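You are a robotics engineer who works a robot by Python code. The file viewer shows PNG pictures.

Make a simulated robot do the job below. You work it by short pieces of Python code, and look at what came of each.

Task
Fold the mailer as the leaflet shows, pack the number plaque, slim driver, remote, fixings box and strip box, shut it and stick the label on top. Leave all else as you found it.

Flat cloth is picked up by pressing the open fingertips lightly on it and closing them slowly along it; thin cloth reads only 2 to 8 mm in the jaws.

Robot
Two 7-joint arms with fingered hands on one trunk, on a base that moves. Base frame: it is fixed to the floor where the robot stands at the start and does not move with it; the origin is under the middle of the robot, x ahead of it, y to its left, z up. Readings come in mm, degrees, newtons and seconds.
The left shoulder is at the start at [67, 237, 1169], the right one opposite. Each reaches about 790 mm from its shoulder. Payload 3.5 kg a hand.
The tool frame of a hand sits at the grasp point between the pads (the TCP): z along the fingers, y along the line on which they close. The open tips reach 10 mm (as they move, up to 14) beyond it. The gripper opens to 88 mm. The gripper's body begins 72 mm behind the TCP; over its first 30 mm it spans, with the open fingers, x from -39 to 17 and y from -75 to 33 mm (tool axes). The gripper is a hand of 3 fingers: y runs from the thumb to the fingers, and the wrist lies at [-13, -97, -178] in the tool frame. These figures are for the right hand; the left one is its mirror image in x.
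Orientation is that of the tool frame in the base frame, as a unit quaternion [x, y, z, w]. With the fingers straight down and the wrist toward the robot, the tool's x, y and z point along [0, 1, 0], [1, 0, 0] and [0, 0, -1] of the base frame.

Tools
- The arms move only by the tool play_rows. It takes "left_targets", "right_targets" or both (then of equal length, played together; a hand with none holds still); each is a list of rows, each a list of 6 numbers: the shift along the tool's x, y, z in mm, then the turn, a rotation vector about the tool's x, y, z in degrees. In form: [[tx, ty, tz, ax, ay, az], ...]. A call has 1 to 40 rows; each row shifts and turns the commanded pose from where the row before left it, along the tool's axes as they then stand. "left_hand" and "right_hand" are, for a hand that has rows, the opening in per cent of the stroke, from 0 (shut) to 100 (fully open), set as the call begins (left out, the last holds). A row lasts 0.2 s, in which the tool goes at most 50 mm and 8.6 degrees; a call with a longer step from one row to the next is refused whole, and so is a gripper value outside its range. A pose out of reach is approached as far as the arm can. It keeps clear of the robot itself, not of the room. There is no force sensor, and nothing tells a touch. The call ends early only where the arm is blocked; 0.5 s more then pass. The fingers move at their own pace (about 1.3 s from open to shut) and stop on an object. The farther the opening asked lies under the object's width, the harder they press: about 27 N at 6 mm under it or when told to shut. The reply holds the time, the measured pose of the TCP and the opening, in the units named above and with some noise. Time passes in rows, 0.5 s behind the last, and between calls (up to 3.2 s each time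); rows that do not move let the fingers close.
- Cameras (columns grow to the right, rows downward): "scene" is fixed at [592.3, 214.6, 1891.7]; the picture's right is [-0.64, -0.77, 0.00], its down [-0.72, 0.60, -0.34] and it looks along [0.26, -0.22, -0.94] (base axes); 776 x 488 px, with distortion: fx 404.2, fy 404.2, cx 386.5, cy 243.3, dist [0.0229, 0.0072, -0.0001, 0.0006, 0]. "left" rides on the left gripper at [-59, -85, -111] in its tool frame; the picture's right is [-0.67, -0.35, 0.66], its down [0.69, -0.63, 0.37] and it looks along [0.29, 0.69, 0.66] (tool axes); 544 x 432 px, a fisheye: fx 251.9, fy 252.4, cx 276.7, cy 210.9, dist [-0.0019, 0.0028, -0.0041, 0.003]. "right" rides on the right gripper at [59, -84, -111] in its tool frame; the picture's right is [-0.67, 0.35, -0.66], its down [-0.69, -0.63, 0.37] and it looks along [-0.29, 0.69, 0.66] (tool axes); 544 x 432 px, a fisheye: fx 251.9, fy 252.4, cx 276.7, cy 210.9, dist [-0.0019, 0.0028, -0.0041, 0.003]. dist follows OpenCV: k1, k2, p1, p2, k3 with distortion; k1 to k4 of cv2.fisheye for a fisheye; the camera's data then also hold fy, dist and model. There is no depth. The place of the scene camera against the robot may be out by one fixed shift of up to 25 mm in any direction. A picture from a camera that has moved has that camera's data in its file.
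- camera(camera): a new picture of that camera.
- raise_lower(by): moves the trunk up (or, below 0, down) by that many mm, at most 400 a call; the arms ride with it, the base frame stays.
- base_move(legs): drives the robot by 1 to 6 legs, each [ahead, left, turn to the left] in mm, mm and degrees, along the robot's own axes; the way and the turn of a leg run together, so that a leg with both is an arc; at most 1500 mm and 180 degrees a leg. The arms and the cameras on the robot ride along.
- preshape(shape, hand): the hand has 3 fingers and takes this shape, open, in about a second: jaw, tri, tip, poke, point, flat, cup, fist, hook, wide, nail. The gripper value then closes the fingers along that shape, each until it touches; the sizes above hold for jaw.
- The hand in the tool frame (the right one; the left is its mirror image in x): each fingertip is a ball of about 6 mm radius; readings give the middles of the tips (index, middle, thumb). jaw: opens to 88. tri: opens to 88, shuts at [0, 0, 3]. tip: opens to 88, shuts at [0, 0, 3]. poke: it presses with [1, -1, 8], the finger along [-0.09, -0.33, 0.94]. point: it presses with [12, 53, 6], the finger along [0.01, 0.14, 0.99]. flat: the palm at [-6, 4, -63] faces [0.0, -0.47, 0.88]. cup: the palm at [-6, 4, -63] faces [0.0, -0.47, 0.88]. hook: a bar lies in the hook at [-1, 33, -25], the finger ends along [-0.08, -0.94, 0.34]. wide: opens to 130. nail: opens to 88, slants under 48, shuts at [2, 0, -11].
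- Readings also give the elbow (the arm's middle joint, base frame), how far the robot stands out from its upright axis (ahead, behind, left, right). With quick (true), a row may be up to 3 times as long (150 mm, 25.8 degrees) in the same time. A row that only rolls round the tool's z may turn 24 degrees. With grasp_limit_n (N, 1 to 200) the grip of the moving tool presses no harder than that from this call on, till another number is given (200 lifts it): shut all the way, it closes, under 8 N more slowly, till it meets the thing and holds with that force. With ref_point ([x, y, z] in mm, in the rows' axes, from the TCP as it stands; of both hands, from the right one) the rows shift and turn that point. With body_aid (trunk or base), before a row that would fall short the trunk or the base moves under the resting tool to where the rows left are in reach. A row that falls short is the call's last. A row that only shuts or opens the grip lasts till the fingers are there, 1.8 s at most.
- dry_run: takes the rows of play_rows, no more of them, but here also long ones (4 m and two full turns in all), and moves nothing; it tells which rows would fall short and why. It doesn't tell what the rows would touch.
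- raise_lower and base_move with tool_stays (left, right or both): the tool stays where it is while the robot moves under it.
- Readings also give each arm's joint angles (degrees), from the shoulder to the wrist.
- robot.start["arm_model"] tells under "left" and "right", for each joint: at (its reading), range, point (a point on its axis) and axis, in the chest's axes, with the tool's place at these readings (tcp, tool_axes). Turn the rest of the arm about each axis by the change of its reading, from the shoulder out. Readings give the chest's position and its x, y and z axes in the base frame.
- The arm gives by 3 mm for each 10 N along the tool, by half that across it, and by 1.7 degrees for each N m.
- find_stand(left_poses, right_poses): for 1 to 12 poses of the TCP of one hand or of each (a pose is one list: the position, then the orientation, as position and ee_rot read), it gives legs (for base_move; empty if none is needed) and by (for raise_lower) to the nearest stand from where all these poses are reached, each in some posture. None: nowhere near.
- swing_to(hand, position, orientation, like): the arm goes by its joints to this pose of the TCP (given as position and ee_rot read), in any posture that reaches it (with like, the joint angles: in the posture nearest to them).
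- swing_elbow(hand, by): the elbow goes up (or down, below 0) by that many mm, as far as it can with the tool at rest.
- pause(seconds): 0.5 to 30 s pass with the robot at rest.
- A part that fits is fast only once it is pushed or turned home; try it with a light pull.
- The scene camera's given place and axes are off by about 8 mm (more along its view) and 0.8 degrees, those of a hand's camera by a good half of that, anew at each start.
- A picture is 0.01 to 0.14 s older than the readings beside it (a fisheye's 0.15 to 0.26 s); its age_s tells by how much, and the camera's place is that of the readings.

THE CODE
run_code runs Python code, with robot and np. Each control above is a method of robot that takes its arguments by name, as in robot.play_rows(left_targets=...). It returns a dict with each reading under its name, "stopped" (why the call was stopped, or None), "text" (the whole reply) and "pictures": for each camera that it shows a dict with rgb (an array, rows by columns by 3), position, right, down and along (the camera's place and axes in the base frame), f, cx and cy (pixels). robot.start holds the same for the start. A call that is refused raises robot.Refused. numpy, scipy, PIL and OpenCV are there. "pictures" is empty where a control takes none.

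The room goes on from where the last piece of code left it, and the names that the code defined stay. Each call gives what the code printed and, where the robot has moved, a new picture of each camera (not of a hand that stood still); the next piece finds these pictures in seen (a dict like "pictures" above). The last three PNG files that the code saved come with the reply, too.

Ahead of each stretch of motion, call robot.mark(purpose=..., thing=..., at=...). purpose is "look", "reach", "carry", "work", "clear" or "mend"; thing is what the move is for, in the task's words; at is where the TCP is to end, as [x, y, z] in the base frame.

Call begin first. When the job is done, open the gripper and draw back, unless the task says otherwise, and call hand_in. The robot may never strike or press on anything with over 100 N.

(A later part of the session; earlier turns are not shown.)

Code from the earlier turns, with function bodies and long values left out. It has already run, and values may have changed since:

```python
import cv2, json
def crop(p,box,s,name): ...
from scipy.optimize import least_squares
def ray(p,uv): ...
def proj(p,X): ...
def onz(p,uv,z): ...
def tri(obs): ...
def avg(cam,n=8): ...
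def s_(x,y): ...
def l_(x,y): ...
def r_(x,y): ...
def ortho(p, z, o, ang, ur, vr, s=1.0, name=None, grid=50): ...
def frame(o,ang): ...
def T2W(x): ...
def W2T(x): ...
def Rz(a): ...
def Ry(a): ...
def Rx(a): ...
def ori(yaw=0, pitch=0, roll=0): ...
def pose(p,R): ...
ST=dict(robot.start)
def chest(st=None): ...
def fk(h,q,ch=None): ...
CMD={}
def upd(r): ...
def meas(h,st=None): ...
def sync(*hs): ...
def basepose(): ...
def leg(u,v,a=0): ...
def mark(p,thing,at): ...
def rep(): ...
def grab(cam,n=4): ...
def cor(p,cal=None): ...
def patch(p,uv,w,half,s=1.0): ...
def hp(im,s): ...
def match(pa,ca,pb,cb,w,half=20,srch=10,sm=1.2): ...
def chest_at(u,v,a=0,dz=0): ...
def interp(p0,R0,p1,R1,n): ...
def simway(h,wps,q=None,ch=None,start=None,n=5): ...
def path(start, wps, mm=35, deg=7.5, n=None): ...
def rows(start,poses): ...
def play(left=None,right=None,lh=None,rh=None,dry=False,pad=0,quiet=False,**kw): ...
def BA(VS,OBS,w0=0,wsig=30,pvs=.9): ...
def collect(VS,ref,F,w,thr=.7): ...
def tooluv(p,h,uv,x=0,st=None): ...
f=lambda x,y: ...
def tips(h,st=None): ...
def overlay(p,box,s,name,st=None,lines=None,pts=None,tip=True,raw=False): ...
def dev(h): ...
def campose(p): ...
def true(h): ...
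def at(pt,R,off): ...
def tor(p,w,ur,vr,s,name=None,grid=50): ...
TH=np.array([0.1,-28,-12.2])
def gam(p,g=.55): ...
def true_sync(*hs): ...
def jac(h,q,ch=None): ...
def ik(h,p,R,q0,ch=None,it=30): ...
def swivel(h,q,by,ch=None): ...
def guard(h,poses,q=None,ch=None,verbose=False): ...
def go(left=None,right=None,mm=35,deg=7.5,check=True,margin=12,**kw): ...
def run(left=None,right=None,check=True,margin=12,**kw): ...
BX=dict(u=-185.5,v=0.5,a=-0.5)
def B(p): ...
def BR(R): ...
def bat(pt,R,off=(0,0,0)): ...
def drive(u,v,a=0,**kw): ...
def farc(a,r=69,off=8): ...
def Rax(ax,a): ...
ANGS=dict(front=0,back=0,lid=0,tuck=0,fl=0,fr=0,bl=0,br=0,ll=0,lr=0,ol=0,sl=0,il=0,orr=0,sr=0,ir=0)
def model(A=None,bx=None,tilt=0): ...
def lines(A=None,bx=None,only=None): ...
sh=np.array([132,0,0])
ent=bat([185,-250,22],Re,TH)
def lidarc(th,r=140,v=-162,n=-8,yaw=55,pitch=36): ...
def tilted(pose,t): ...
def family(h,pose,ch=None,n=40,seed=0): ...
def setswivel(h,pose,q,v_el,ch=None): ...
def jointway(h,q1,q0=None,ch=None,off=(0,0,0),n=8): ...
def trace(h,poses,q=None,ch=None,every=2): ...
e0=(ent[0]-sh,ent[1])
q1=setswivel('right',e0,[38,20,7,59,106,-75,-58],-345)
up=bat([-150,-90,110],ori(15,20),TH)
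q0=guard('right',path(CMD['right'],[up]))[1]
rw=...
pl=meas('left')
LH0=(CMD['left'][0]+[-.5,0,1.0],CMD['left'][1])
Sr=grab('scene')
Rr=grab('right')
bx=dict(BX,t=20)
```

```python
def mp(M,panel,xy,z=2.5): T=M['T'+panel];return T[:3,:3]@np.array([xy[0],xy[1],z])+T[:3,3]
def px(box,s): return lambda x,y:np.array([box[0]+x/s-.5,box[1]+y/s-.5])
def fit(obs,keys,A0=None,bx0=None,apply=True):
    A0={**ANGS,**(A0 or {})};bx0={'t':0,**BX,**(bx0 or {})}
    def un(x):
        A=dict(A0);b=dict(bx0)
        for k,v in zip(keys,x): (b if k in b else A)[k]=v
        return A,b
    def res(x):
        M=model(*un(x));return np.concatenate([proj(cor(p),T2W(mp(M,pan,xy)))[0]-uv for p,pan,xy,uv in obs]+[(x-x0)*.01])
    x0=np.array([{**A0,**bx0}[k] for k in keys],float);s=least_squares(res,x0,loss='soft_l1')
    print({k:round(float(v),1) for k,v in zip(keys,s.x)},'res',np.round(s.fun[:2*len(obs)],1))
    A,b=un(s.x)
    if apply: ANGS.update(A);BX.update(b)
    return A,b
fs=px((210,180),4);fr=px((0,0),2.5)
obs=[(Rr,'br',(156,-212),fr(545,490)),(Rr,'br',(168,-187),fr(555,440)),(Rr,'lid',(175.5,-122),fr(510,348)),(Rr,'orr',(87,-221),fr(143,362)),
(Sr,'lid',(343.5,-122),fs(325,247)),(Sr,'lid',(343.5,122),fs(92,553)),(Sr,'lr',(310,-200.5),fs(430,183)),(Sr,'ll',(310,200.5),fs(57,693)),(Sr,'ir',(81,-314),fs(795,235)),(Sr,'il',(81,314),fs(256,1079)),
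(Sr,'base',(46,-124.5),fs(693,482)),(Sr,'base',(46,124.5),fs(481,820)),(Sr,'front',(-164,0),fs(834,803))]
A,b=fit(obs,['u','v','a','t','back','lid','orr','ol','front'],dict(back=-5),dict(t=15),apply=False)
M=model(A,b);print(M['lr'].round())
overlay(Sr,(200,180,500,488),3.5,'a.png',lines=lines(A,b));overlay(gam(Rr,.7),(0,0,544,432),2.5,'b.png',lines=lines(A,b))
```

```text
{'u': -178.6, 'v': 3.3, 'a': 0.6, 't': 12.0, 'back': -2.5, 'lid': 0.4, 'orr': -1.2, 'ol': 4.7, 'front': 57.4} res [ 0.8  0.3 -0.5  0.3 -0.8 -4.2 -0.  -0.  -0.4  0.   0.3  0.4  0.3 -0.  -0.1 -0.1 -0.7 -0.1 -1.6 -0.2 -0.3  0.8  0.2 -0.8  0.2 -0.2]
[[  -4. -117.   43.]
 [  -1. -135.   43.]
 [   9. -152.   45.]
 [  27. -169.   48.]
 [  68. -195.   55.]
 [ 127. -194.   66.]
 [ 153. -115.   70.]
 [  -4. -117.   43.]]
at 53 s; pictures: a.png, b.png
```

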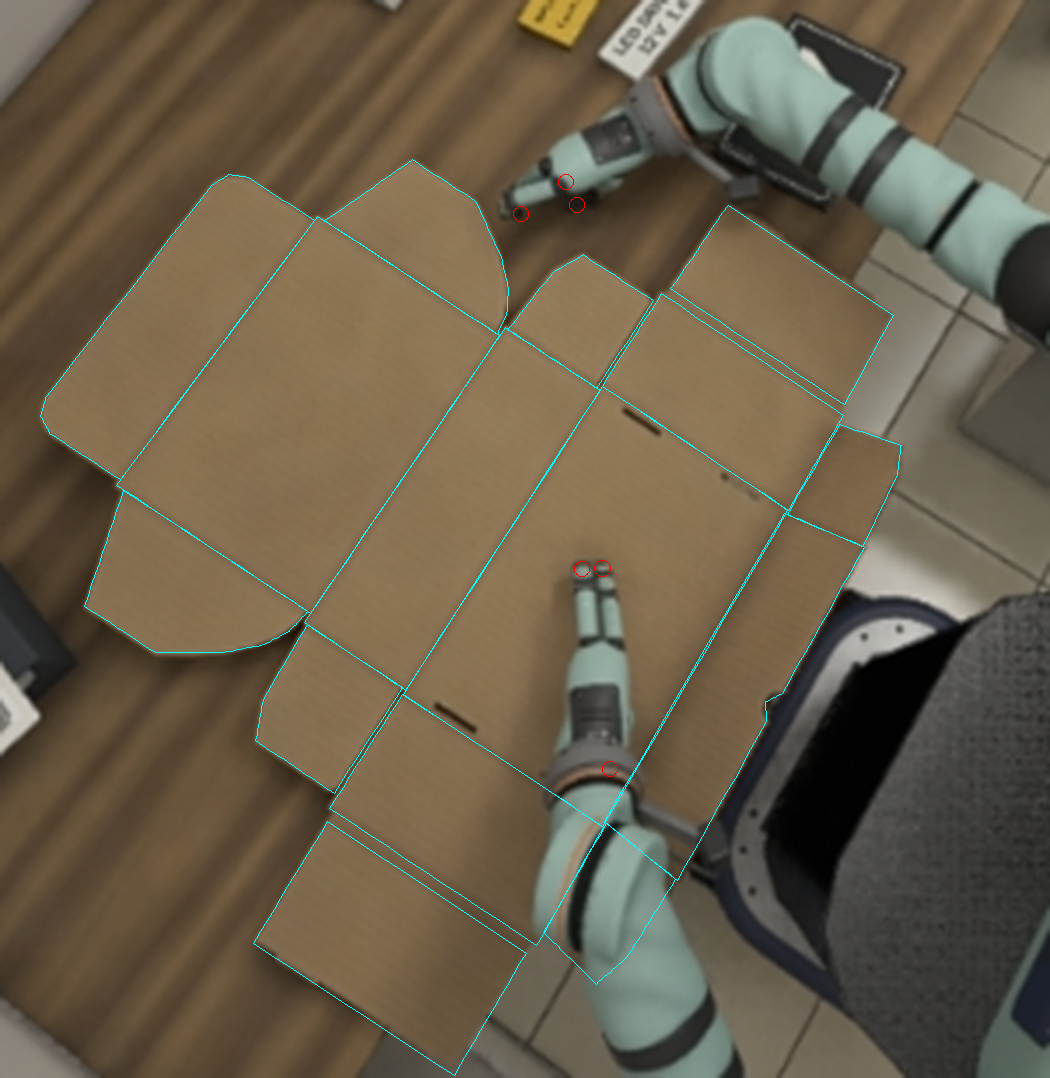

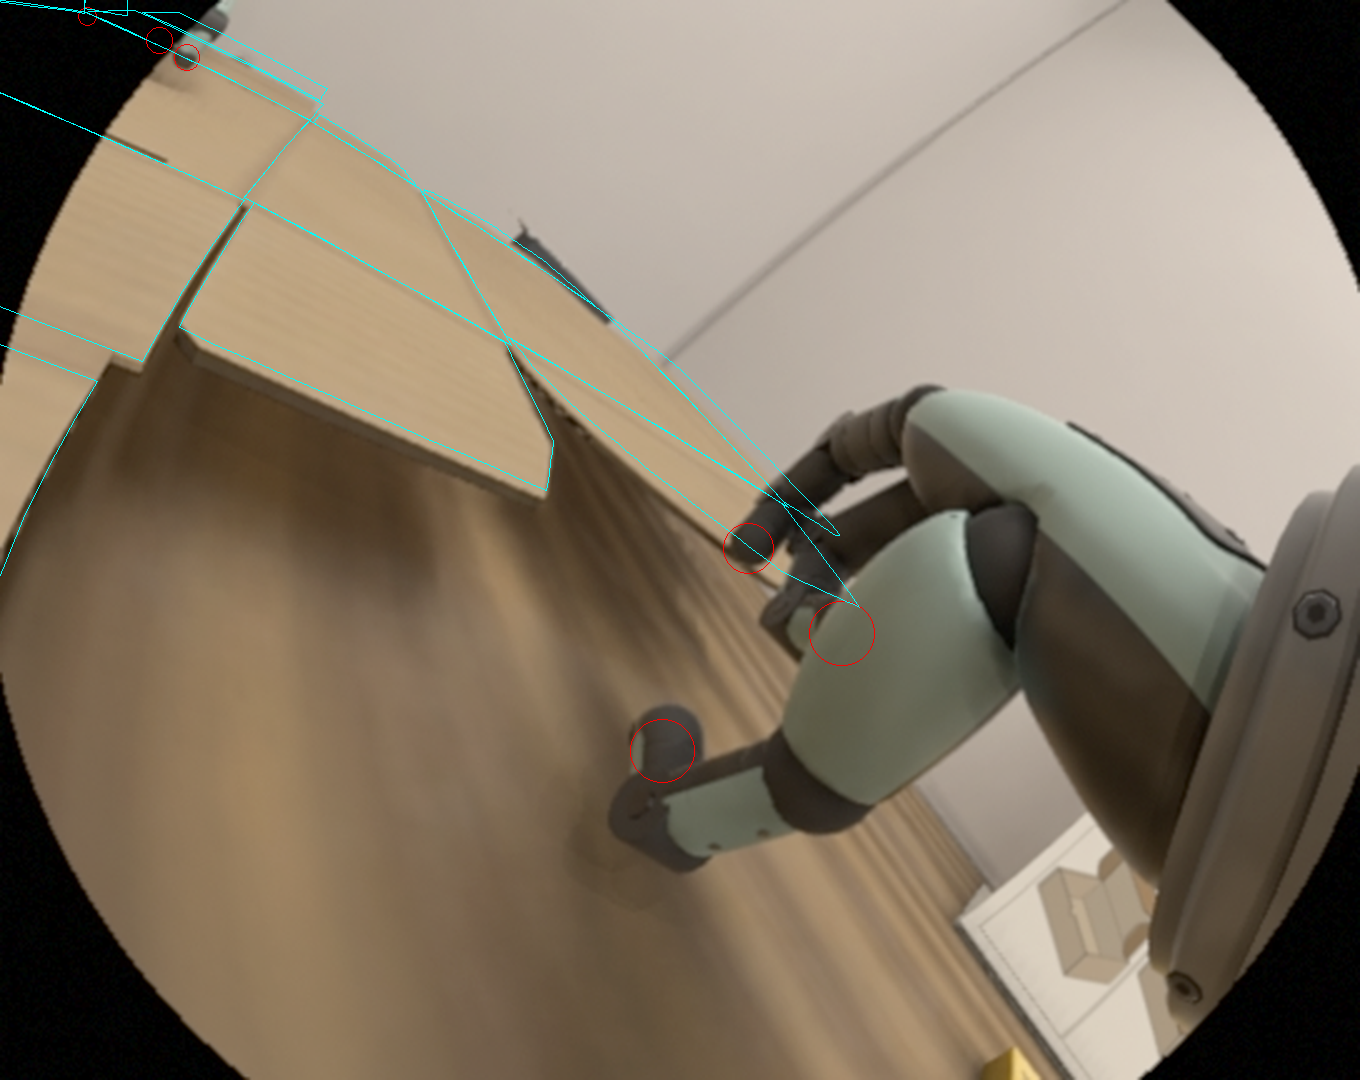

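```python
CMD['left']=(true(('left'))[0]*.5+meas('left')[0]*.5+[0,0,-.8],meas('left')[1])
SH={'wide':([4.7,70.5,-12.3],[-9.5,70.5,-10.5],[0,-70.3,-12.3]),'nail':([1.3,27.8,-11.2],[-7.2,-3.4,-40.8],[0.1,-28.5,-12]),
    'jaw':([5,49,2],[-9,50,3],[0,-50,1]),'shut':([5,6,3],[-9,6,3],[0,-7,3])}
def jawtips(w): return ([5,6+w*.49,3],[-9,6+w*.49,3],[0,-7-w*.49,3])
def two(a,b,l1,l2,side):
    a=np.array(a,float);b=np.array(b,float);d=b-a;D=min(np.linalg.norm(d),l1+l2-.1);e=d/np.linalg.norm(d);x=(l1*l1-l2*l2+D*D)/(2*D)
    n=np.array([0,e[2],-e[1]])*side;return a+e*x+n*np.sqrt(max(l1*l1-x*x,0))
def balls(h,pose,tp,elbow=None):
    ix,md,th=[np.array(t,float) for t in (SH[tp] if isinstance(tp,str) else tp)];Wc=np.array([-13,-97,-178.])
    C=[('wrist',Wc,Wc,60),('flange',Wc,[-13,-62,-143],44),('palm',[-10,-50,-128],[-4,12,-75],21),('cam',[62,-91,-118],[67,-103,-129],15),('cam',[62,-95,-122],[10,-70,-150],8)]
    for n,t,m in(('index',ix,[9,22,-68]),('middle',md,[-13,22,-68])):
        k=two(m,t,43,42,1);C+=[(n,m,k,9),(n,k,t,7)]
    k=two([-2,-24,-97],th,66,34,-1);C+=[('thumbbase',[-2,-24,-97],np.array([-2,-24,-97])*.45+k*.55,15),('thumb',[-2,-24,-97],k,9),('thumb',k,th,7)]
    out=[];mx=np.array([-1 if h=='left' else 1,1,1])
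    for n,a,b,r in C:
        a=np.array(a,float)*mx;b=np.array(b,float)*mx
        for s in np.linspace(0,1,int(np.linalg.norm(b-a)/8)+2): out.append((n,pose[0]+pose[1]@(a+(b-a)*s),r))
    if elbow is not None:
        wv=pose[0]+pose[1]@(Wc*mx)
        for s in np.linspace(0,1,14): out.append(('forearm',wv+(elbow-wv)*s,46))
    return out
def pdist(X,poly):
    P_=poly[:-1];n=np.cross(P_[1]-P_[0],P_[-1]-P_[0]);n/=np.linalg.norm(n);e1=(P_[1]-P_[0]);e1/=np.linalg.norm(e1);e2=np.cross(n,e1)
    c=np.float32(np.c_[(P_-P_[0])@e1,(P_-P_[0])@e2]);Y=X-P_[0]
    d2=np.array([max(0,-cv2.pointPolygonTest(c,(float(y@e1),float(y@e2)),True)) for y in Y]);return np.hypot(d2,Y@n)
def clear(h,pose,tp,A=None,bx=None,elbow=None,thr=15,other=None,skip=()):
    Bs=balls(h,pose,tp,elbow);X=np.array([b[1] for b in Bs]);r=np.array([b[2] for b in Bs]);nm=np.array([b[0] for b in Bs]);res={}
    D={k:pdist(X,v)-r-1 for k,v in model(A,bx).items() if k[0]!='T'}
    D['table']=np.hypot(np.maximum(-211-X[:,0],0),np.maximum(X[:,2],0))-r
    if other:
        Y=np.array([b[1] for b in other]);ry=np.array([b[2] for b in other]);D['other']=(np.linalg.norm(X[:,None]-Y[None],axis=2)-ry).min(1)-r
    for k,d in D.items():
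        for n in set(nm):
            m=d[nm==n].min()
            if m<thr and k not in skip: res[str(n)+'/'+k]=int(round(m))
    return res
BX.update(u=-178.3,v=3,a=0.7)
Rh=ori(-88,1,38);HL=np.array([-2.4,0,-12.3])
hold=bat([35,0,3],Rh,HL)
lw=[tilted(LH0,12),bat([-12,38,45],ori(-58,4,0)@np.eye(3),HL),bat([30,3,35],Rh,HL),hold]
lw[0]=(lw[0][0]+[0,0,14],lw[0][1])
P_=path(CMD['left'],lw);q=trace('left',P_);el=ik('left',*hold,q)[2]
for bk,ld in((0,0),(90,19),(100,19),(108,19)): print(bk,clear('left',hold,'wide',dict(back=bk,lid=ld),elbow=el,skip=('base','table')))
def lidarc(t):
    r_=np.interp(t,[16,50],[168,164]);v=np.interp(t,[16,50],[-179,-170]);th=np.interp(t,[16,60,120,150],[0,52,108,130])
    return bat(np.array([86.5,0,1.5])+Rax((0,-1,0),t)@np.array([r_,v,-8]),Rax((0,-1,0),th)@ori(np.interp(t,[16,40,100],[55,58,88]),np.interp(t,[16,40,110],[42,40,55])),TH)
rin=[bat([228,-222,38],ori(55,42),TH),lidarc(16)]
q=trace('right',path(CMD['right'],rin)+[lidarc(t) for t in range(20,121,5)],every=3)
for t in(16,40,70,100,120): print(t,clear('right',lidarc(t),'nail',dict(back=t-min(16,t*.4),lid=min(19,t*.45),lr=min(22,t*.5)),other=balls('left',hold,'wide',el),thr=12))
```

```text
0 [-204.   44.    5.] q [  8.  16. -23. 119.  56. -83.   5.] el [-500.  293.   83.] wr [-265.  150.  167.] e 0.000
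   2 [-183.   38.   32.] q [ 17.  17. -24. 118.  61. -92.   6.] el [-451.  293.   92.] wr [-238.  134.  202.] e 0.000
   4 [-168.   27.   30.] q [ 18.  18. -28. 117.  54. -85.  -7.] el [-446.  293.   94.] wr [-241.  120.  195.] e 0.000
   6 [-153.   17.   29.] q [ 19.  19. -32. 115.  49. -77. -19.] el [-440.  298.   96.] wr [-243.  109.  186.] e 0.000
   8 [-139.    7.   27.] q [ 21.  21. -36. 113.  44. -68. -32.] el [-433.  305.  101.] wr [-243.  101.  173.] e 0.000
   9 [-134.    4.   -5.] q [ 20.  20. -37. 107.  41. -61. -36.] el [-437.  301.   98.] wr [-238.   98.  141.] e 0.000
0 {'cam/front': 7, 'forearm/fl': 7}
90 {'cam/front': 7, 'forearm/fl': 7}
100 {'cam/front': 7, 'forearm/fl': 7}
108 {'cam/front': 7, 'wrist/lid': -2, 'flange/lid': 12, 'forearm/lid': 12, 'forearm/fl': 7, 'wrist/ll': 4}
   0 [  52. -202.   41.] q [ 44.  18.   9.  47. 111. -74. -68.] el [-322. -324.  167.] wr [ -43. -365.  115.] e 0.000
   3 [  86. -148.   62.] q [ 52.  13.  10.  38. 111. -69. -79.] el [-294. -291.  188.] wr [ -15. -313.  122.] e 0.001
   6 [  62. -143.  104.] q [ 42.  10.  12.  59. 112. -70. -85.] el [-335. -289.  148.] wr [ -48. -311.  136.] e 0.000
   9 [  25. -139.  138.] q [ 36.   8.  14.  69. 121. -80. -97.] el [-359. -286.  129.] wr [ -73. -316.  140.] e 0.000
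   12 [ -18. -138.  161.] q [  33.    9.   14.   75.  131.  -93. -106.] el [-375. -292.  120.] wr [ -91. -327.  147.] e 0.000
   15 [ -64. -139.  171.] q [  29.   10.   12.   83.  138. -103. -112.] el [-395. -304.  110.] wr [-114. -335.  159.] e 0.000
   18 [-111. -139.  169.] q [  24.   12.   11.   92.  141. -112. -119.] el [-420. -315.  101.] wr [-142. -340.  169.] e 0.000
   21 [-155. -141.  157.] q [  17.   11.   11.   98.  144. -119. -128.] el [-453. -315.   90.] wr [-175. -342.  159.] e 0.000
   23 [-181. -141.  144.] q [  13.    9.   12.  101.  145. -123. -137.] el [-480. -304.   82.] wr [-201. -343.  142.] e 0.000
16 {'thumb/lr': -2}
40 {'thumb/lr': -2, 'thumbbase/lr': 11}
70 {'thumb/lr': 0, 'thumbbase/lr': 6}
100 {'thumb/lr': 0, 'thumbbase/lr': 8}
120 {'middle/lr': 12, 'thumb/lr': 0, 'thumbbase/lr': 8}
at 53 s; pictures: none, as the robot has not moved
```

```python
mark('reach','mailer lid (side flap)',lidarc(16)[0])
r=go(right=[bat([215,-235,37],ori(55,42),TH),(*lidarc(15.5),14)],mm=22)
Rr=grab('right');Lr=grab('left');overlay(gam(Rr,.7),(100,0,444,400),3,'b.png');overlay(gam(Lr,.7),(120,30,300,180),6,'a.png')
```

```text
right clear {'block': 92, 'wall': 653, 'table': 130, 'lim': 24} e 0.000 end q [ 56.  14.  11.  27. 111. -69. -80.] elbow [-276. -288.  211.] wrist [  -6. -314.  116.]
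dry 7 rows ok
t 55.2 stopped None base [-585.3  -20.9   -0.4] chest z 1161.8
left [-204.2   42.4   -0.1]  err [-0.6 -0.1  1.6] rot [-0.   0.1  0.3] w 129.1 wide elbow [-524.  296.   81.] q [  4.  16. -24. 121.  48. -73.  -3.]
    tips [[-5.1, 70.7, -12.2], [10.2, 71.2, -11.5], [0.0, -70.8, -12.9]] -> [[-169.5, -14.5, 27.0], [-157.0, -5.7, 27.5], [-247.8, 99.6, -3.2]]
right [  91.  -150.4   47.4]  err [ 0.2 -1.3 -1. ] rot [ 0.1  0.1 -0.1] w 44.2 nail elbow [-280. -290.  204.] q [ 55.  14.  11.  30. 110. -69. -78.]
    tips [[1.1, 27.4, -11.8], [-7.2, -3.4, -40.8], [0.2, -29.2, -11.6]] -> [[97.2, -139.5, 74.5], [80.1, -179.1, 75.4], [74.2, -174.5, 36.5]]
at 55 s; pictures: scene, right, b.png, a.png
```

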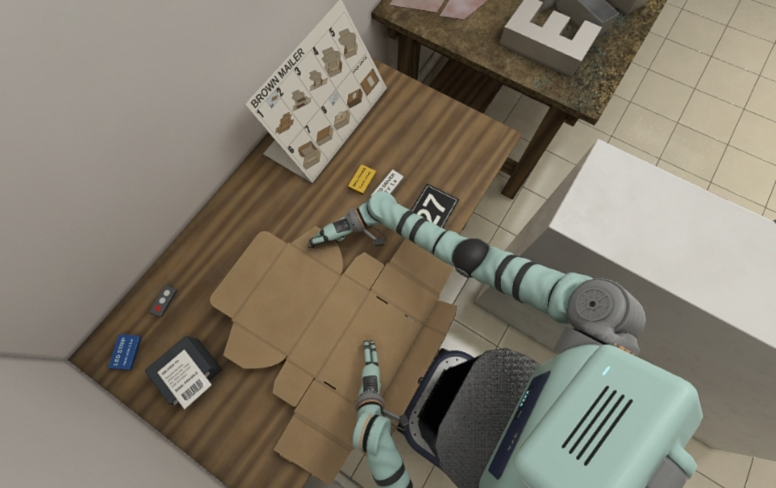

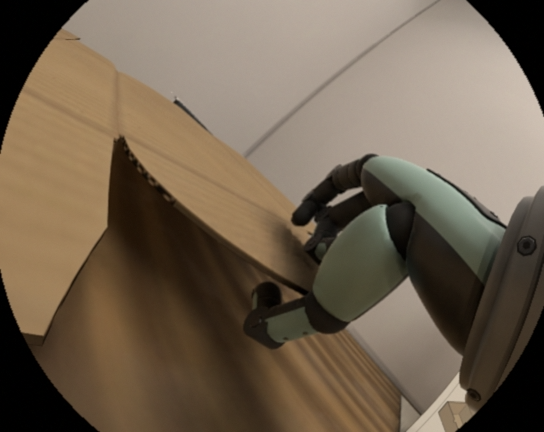

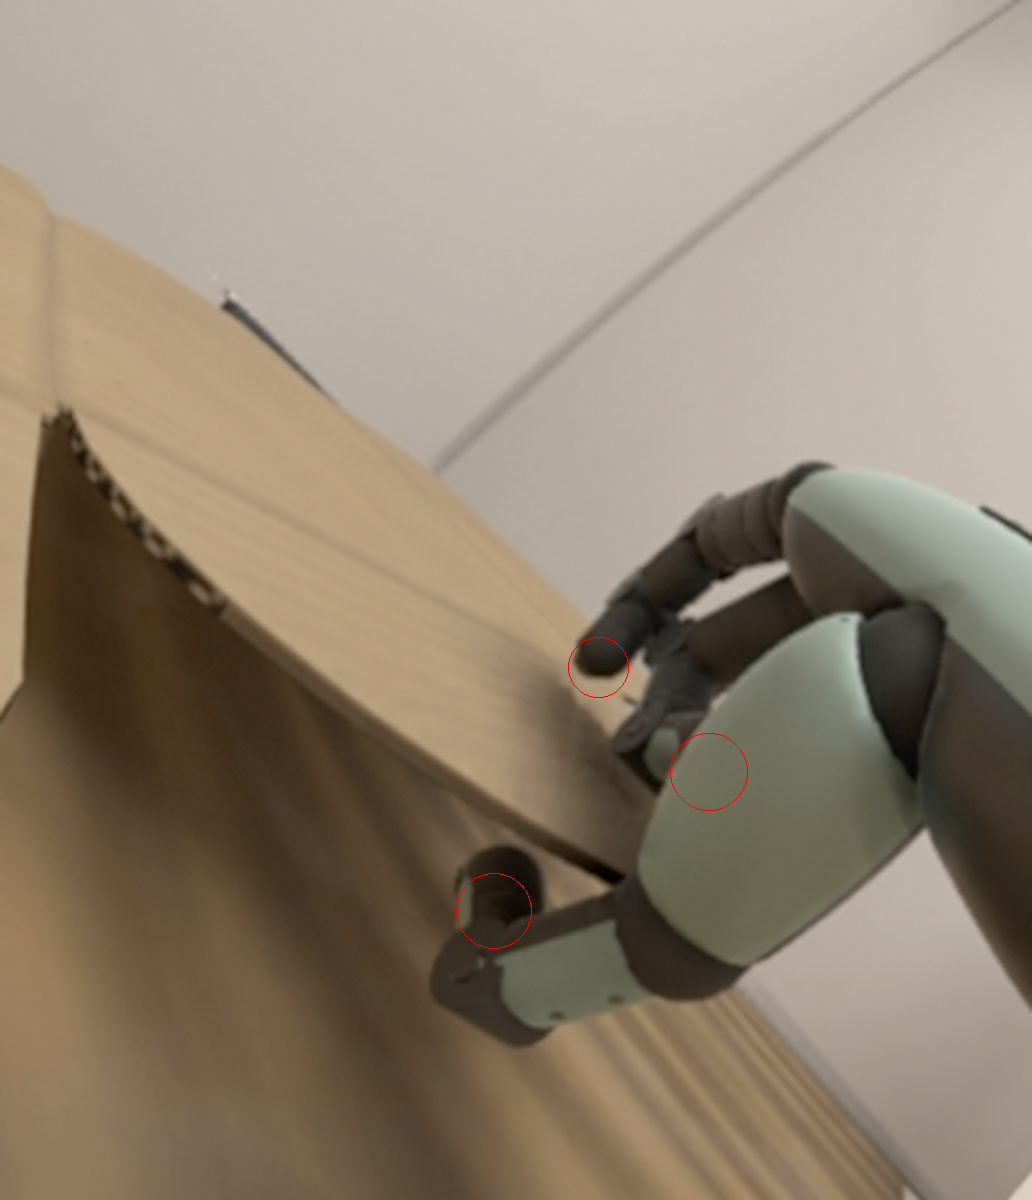

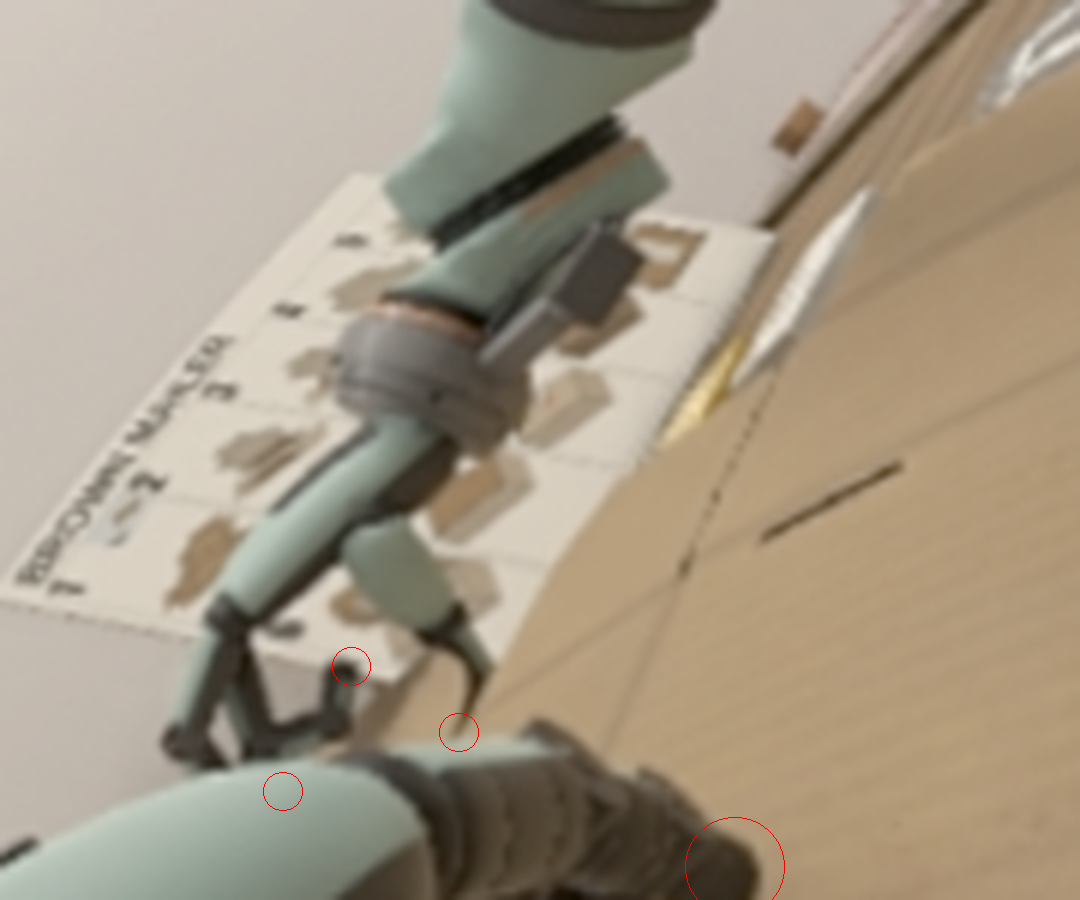

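```python
Rh=ori(-88,1,36)
hold=bat([42,0,2.0],Rh,HL)
mark('work','mailer base (hold it down)',hold[0])
lw=[(*tilted(LH0,17),8),(tilted(LH0,15)[0]+[3,0,18],tilted(LH0,15)[1],14),bat([-5,33,48],ori(-60,6,3),HL),bat([38,2,40],Rh,HL),(*bat([42,0,14],Rh,HL),14),(*hold,6)]
lp=path(CMD['left'],lw,mm=28)
rp=path(CMD['right'],[lidarc(18)],mm=4)
r=run(left=lp,right=rp)
Sr=grab('scene');Rr=grab('right');Lr=grab('left')
A=dict(back=12,lid=5,lr=6)
overlay(Sr,(200,180,500,488),3.5,'a.png',lines=lines(A));overlay(gam(Rr,.7),(0,0,544,432),2.2,'b.png',lines=lines(A))
```

```text
left clear {'block': 699, 'wall': 63, 'table': 163, 'lim': 24} e 0.000 end q [ 22.  19. -36. 105.  44. -62. -36.] elbow [-429.  298.  101.] wrist [-226.   99.  143.]
right clear {'block': 158, 'wall': 652, 'table': 142, 'lim': 26} e 0.001 end q [ 54.  14.  11.  32. 111. -69. -79.] elbow [-286. -289.  199.] wrist [ -11. -314.  120.]
dry 13 rows ok
t 58.3 stopped None base [-585.3  -20.9   -0.4] chest z 1163.6
left [-127.5    5.2   -3.7]  err [-0.3  1.4  2.8] rot [-0.6 -0.   0.3] w 129.1 wide elbow [-433.  301.  102.] q [ 21.  20. -36. 106.  44. -62. -36.]
    tips [[-3.6, 71.5, -13.3], [10.2, 71.2, -11.5], [3.5, -71.5, -13.3]] -> [[-134.5, -66.5, 7.0], [-122.3, -65.4, 13.6], [-136.2, 76.7, 7.1]]
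right [  89.1 -148.7   55.2]  err [ 0.8 -0.2 -0.8] rot [ 0.2 -0.1  0. ] w 44.7 nail elbow [-289. -290.  192.] q [ 53.  13.  10.  35. 110. -69. -78.]
    tips [[1.1, 27.4, -11.8], [-7.2, -3.4, -40.8], [0.2, -29.8, -10.6]] -> [[94.0, -137.8, 82.5], [77.2, -177.5, 82.7], [73.1, -172.8, 42.4]]
at 58 s; pictures: scene, right, left, a.png, b.png
```

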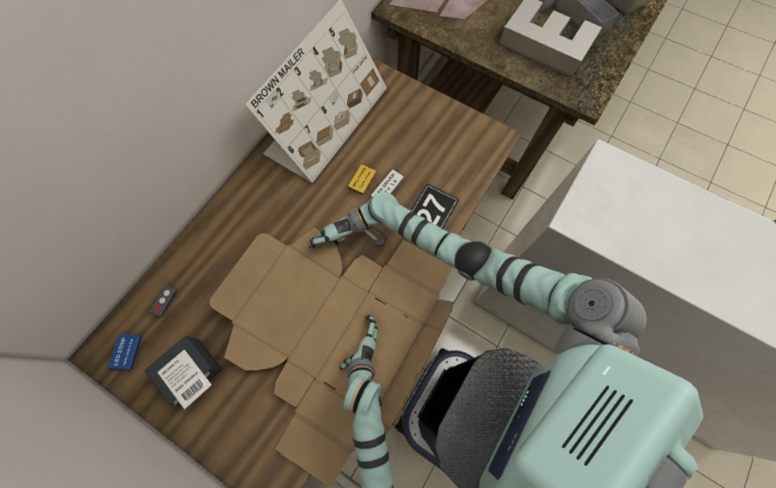

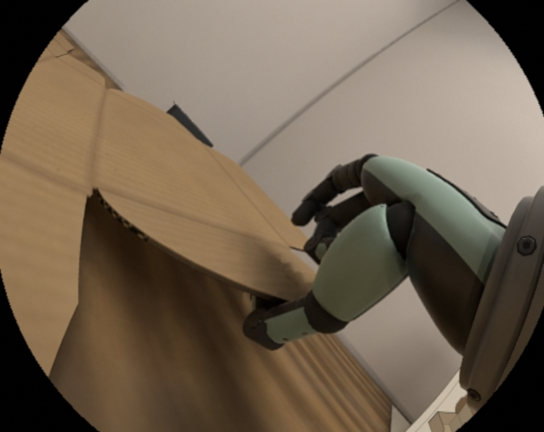

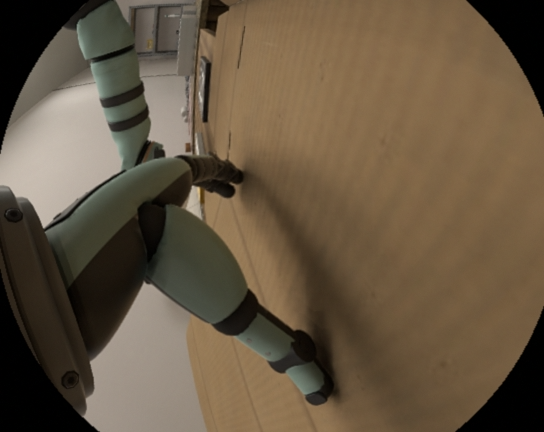

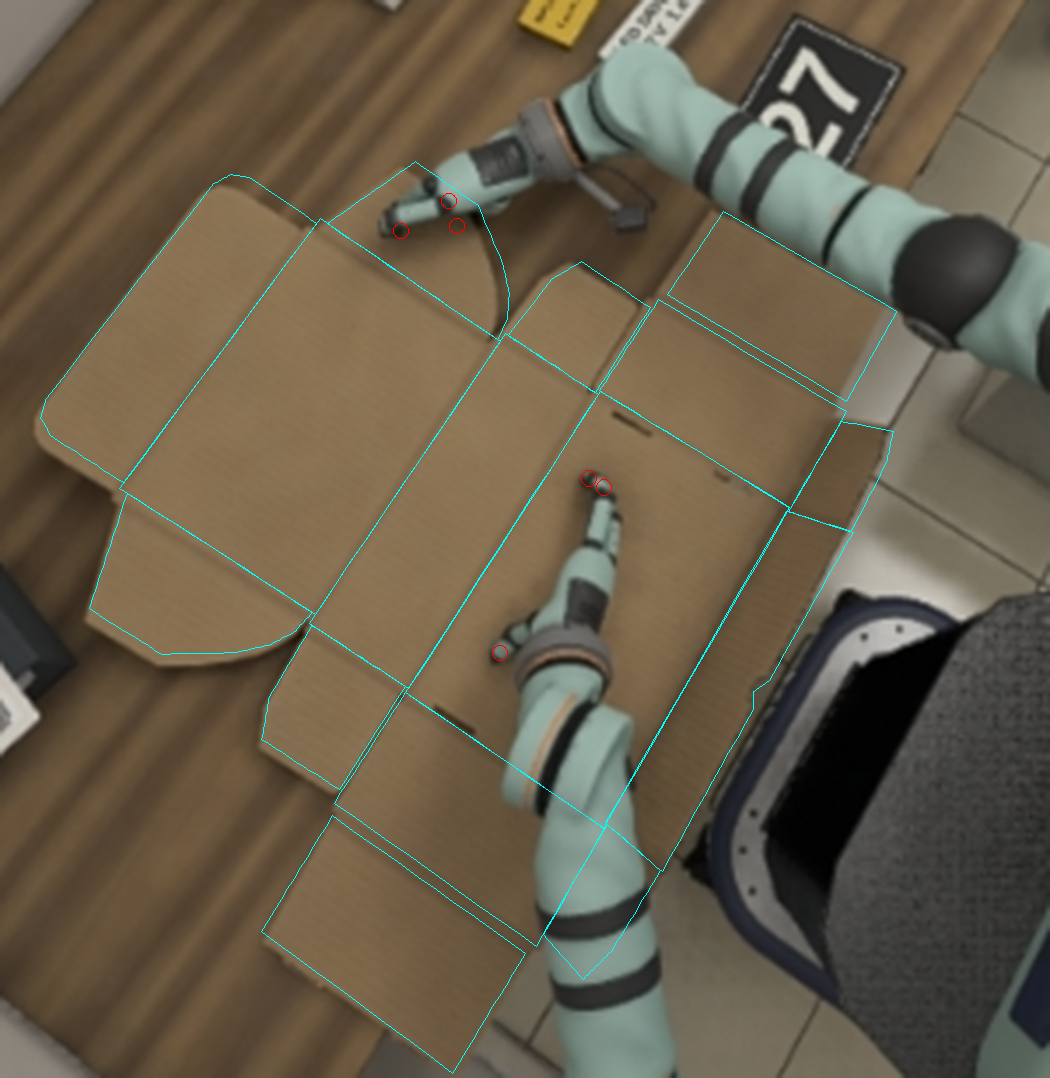

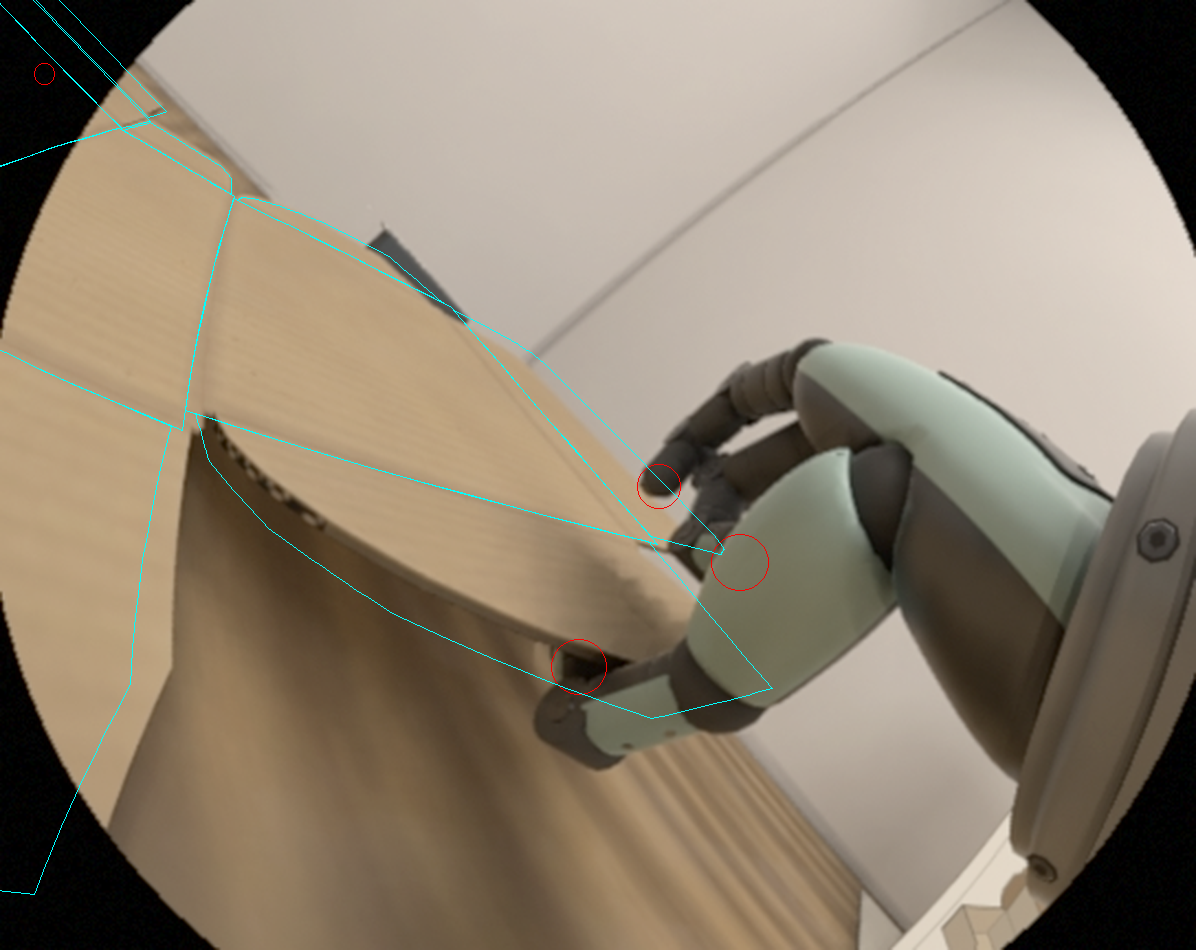

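```python
fs=px((200,180),3.5);fr=px((0,0),2.2)
obs=[(Rr,'br',(168,-187),fr(172,667)),(Rr,'lid',(176,-122),fr(207,418)),
(Sr,'lid',(343.5,122),fs(113,497)),(Sr,'ll',(310,200.5),fs(85,620)),(Sr,'ll',(250,200.5),fs(158,664)),(Sr,'bl',(156,212),fs(259,746)),(Sr,'br',(156,-212),fs(575,262)),(Sr,'il',(81,314),fs(264,938)),(Sr,'ir',(81,-314),fs(714,207)),
(Sr,'base',(46,-124.5),fs(632,423)),(Sr,'base',(46,124.5),fs(454,720)),(Sr,'lid',(343.5,-122),fs(308,228))]
A,b=fit(obs,['u','v','a','back','lid'],dict(back=12,lid=5,lr=6),apply=False)
BX.update(u=b['u'],v=b['v'],a=b['a'])
def W2B(p): return Rz(-BX['a'])@(np.array(p)-[BX['u'],BX['v'],0])
print('thumb in box frame',W2B(tips('right')[2]))
def lidarc(t):
    r_=np.interp(t,[18,50],[167,164]);v=np.interp(t,[18,26,55],[-180,-176,-168]);th=np.interp(t,[16,60,120,150],[0,52,108,130])
    return bat(np.array([86.5,0,1.5])+Rax((0,-1,0),t)@np.array([r_,v,-8]),Rax((0,-1,0),th)@ori(np.interp(t,[16,40,100],[54,58,88]),np.interp(t,[16,40,110],[42,40,55])),TH)
mark('work','mailer back wall',lidarc(115)[0])
hold=(hold[0]+[0,0,-2.5],hold[1])
r=run(left=[hold],right=[lidarc(t) for t in(21,25,30,35,40,45,50,55,60,64)])
Sr=grab('scene');Rr=grab('right');Lr=grab('left')
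A=dict(back=52,lid=14,lr=16)
overlay(Sr,(200,180,500,488),3.5,'a.png',lines=lines(A));overlay(gam(Rr,.7),(0,0,544,432),2.2,'b.png',lines=lines(A))
```

```text
{'u': -175.7, 'v': 5.1, 'a': 1.9, 'back': 11.0, 'lid': 3.1} res [-0.3  0.5  0.6 -0.4  0.2  0.5  0.1 -0.1 -0.2 -0.1  0.1  0.3 -1.2  0.3 -0.3  0.6 -0.5  0.9 -0.5  1.1  0.4 -0.9  0.1 -0.2]
thumb in box frame [ 242.86177833 -186.0032712    42.42573586]
left clear {'block': 705, 'wall': 66, 'table': 170, 'lim': 39} e 0.000 end q [ 22.  19. -36. 105.  44. -61. -37.] elbow [-429.  298.  102.] wrist [-226.   99.  141.]
right clear {'block': 124, 'wall': 646, 'table': 123, 'lim': 30} e 0.001 end q [  35.    8.   14.   72.  131.  -94. -107.] elbow [-365. -286.  127.] wrist [ -81. -320.  147.]
dry 10 rows ok
t 60.7 stopped None base [-585.3  -20.9   -0.4] chest z 1161.9
left [-127.4    5.    -3.6]  err [-0.3  1.2  5.4] rot [-0.5 -0.1 -0.3] w 129.2 wide elbow [-428.  301.  100.] q [ 21.  20. -36. 107.  45. -62. -36.]
    tips [[-6.5, 70.6, -13.2], [10.2, 71.2, -11.5], [0.4, -70.5, -12.6]] -> [[-137.5, -65.9, 5.1], [-123.0, -65.7, 13.5], [-137.5, 75.3, 5.0]]
right [  -8.1 -131.1  159.7]  err [ 1.2 -0.3 -0.1] rot [-0.2  0.1  0. ] w 43.9 nail elbow [-369. -309.  124.] q [  34.   12.    8.   73.  134.  -88. -109.]
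    tips [[1.1, 27.4, -11.8], [-7.2, -3.4, -40.8], [-0.2, -27.7, -12.1]] -> [[-29.8, -121.1, 177.6], [-31.0, -163.7, 171.5], [-3.4, -157.5, 145.8]]
at 61 s; pictures: scene, right, a.png, b.png
```

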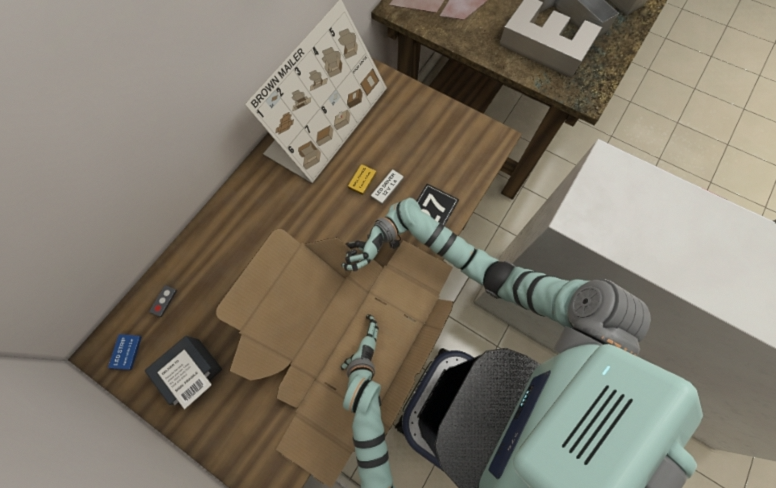

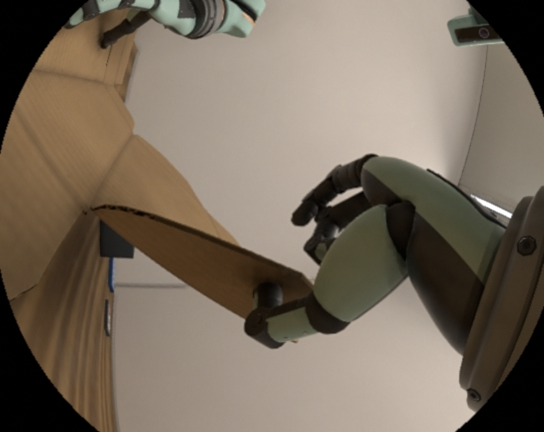

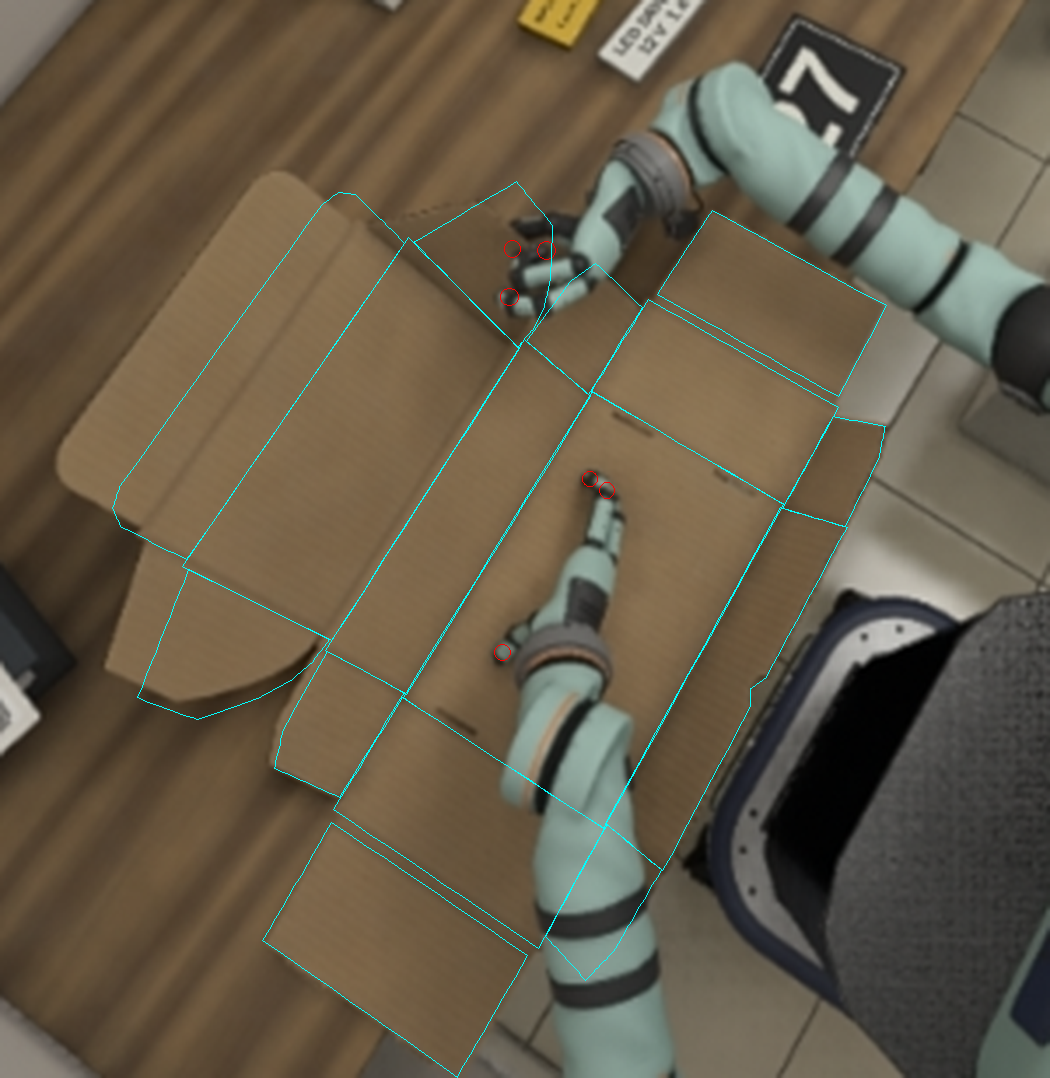

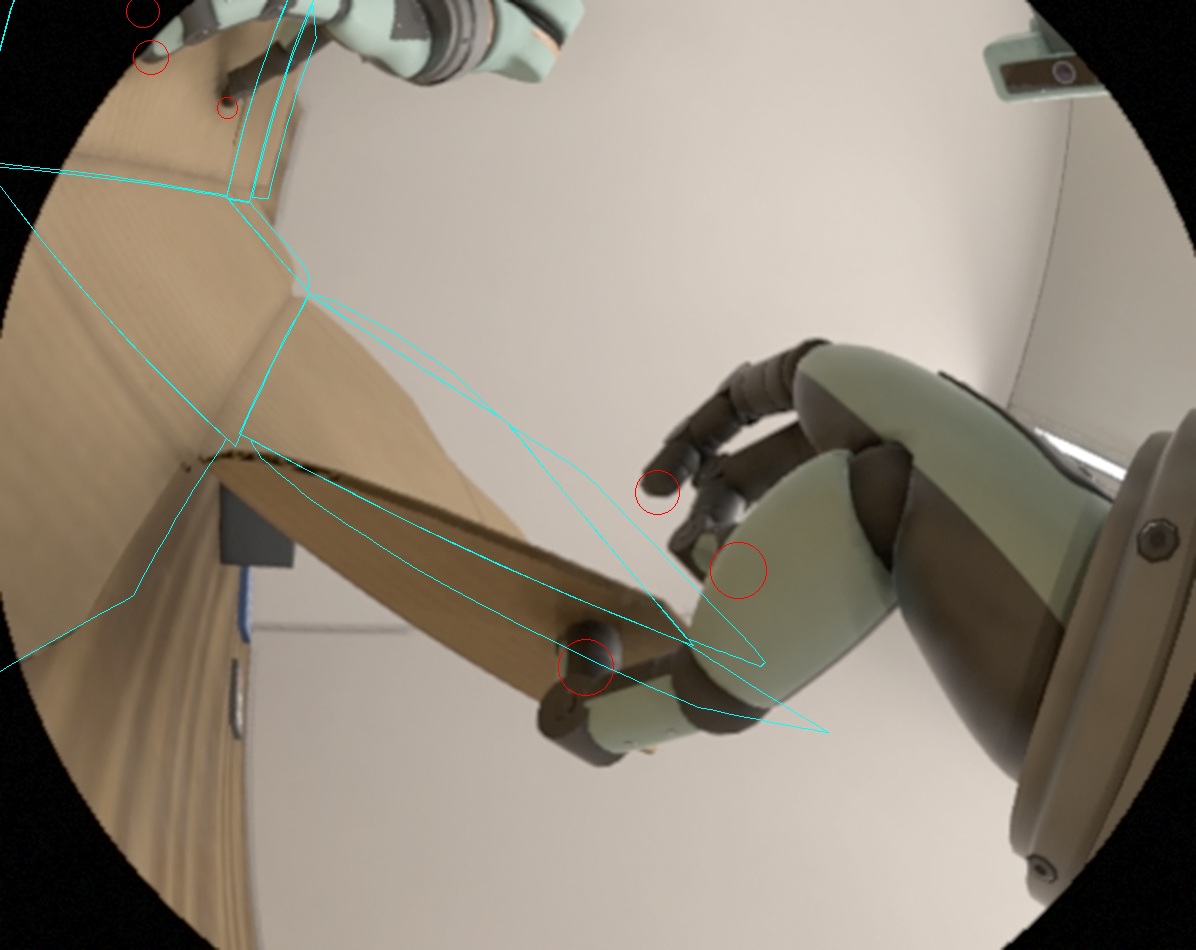

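```python
obs=[(Rr,'lid',(176,-122),fr(192,460)),(Rr,'lid',(343.5,122),fr(470,490)),(Rr,'ll',(310,200.5),fr(415,402)),(Rr,'lr',(250,-200.5),fr(660,600)),
(Sr,'lid',(343.5,122),fs(136,536)),(Sr,'ll',(310,200.5),fs(105,667)),(Sr,'ll',(250,200.5),fs(180,700)),(Sr,'bl',(156,212),fs(270,763)),(Sr,'il',(81,314),fs(264,938)),(Sr,'ir',(81,-314),fs(714,209)),
(Sr,'base',(46,-124.5),fs(633,423)),(Sr,'base',(46,124.5),fs(455,721)),(Sr,'lid',(343.5,-122),fs(366,226)),(Sr,'lr',(310,-200.5),fs(482,199))]
A,b=fit(obs,['u','v','a','back','lid','lr'],dict(back=42,lid=12,lr=45),apply=False)
BX.update(u=b['u'],v=b['v'],a=b['a'])
M=model(A);T=M['Tlr'];print('thumb in flap frame',T[:3,:3].T@(tips('right')[2]-T[:3,3]))
T=M['Tlid'];print('thumb in lid frame',T[:3,:3].T@(tips('right')[2]-T[:3,3]))
overlay(gam(Rr,.7),(0,0,544,432),2.2,'b.png',lines=lines(A))
```

```text
{'u': -180.0, 'v': 6.8, 'a': 1.5, 'back': 40.3, 'lid': 12.7, 'lr': 48.3} res [ 1.6  1.8 -6.4 -7.9 -1.4  3.1  0.3  0.2  2.3  0.2  0.4  0.3 -0.9  0.1 -0.5  0.1  0.1  1.6  1.1  1.7  0.6  2.5  0.9  0.1  0.2 -0.6  1.9  2.1]
thumb in flap frame [ 255.47038101 -181.24887429   -8.54741852]
thumb in lid frame [ 255.47038101 -168.88646824   39.0904086 ]
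at 61 s; pictures: b.png
```

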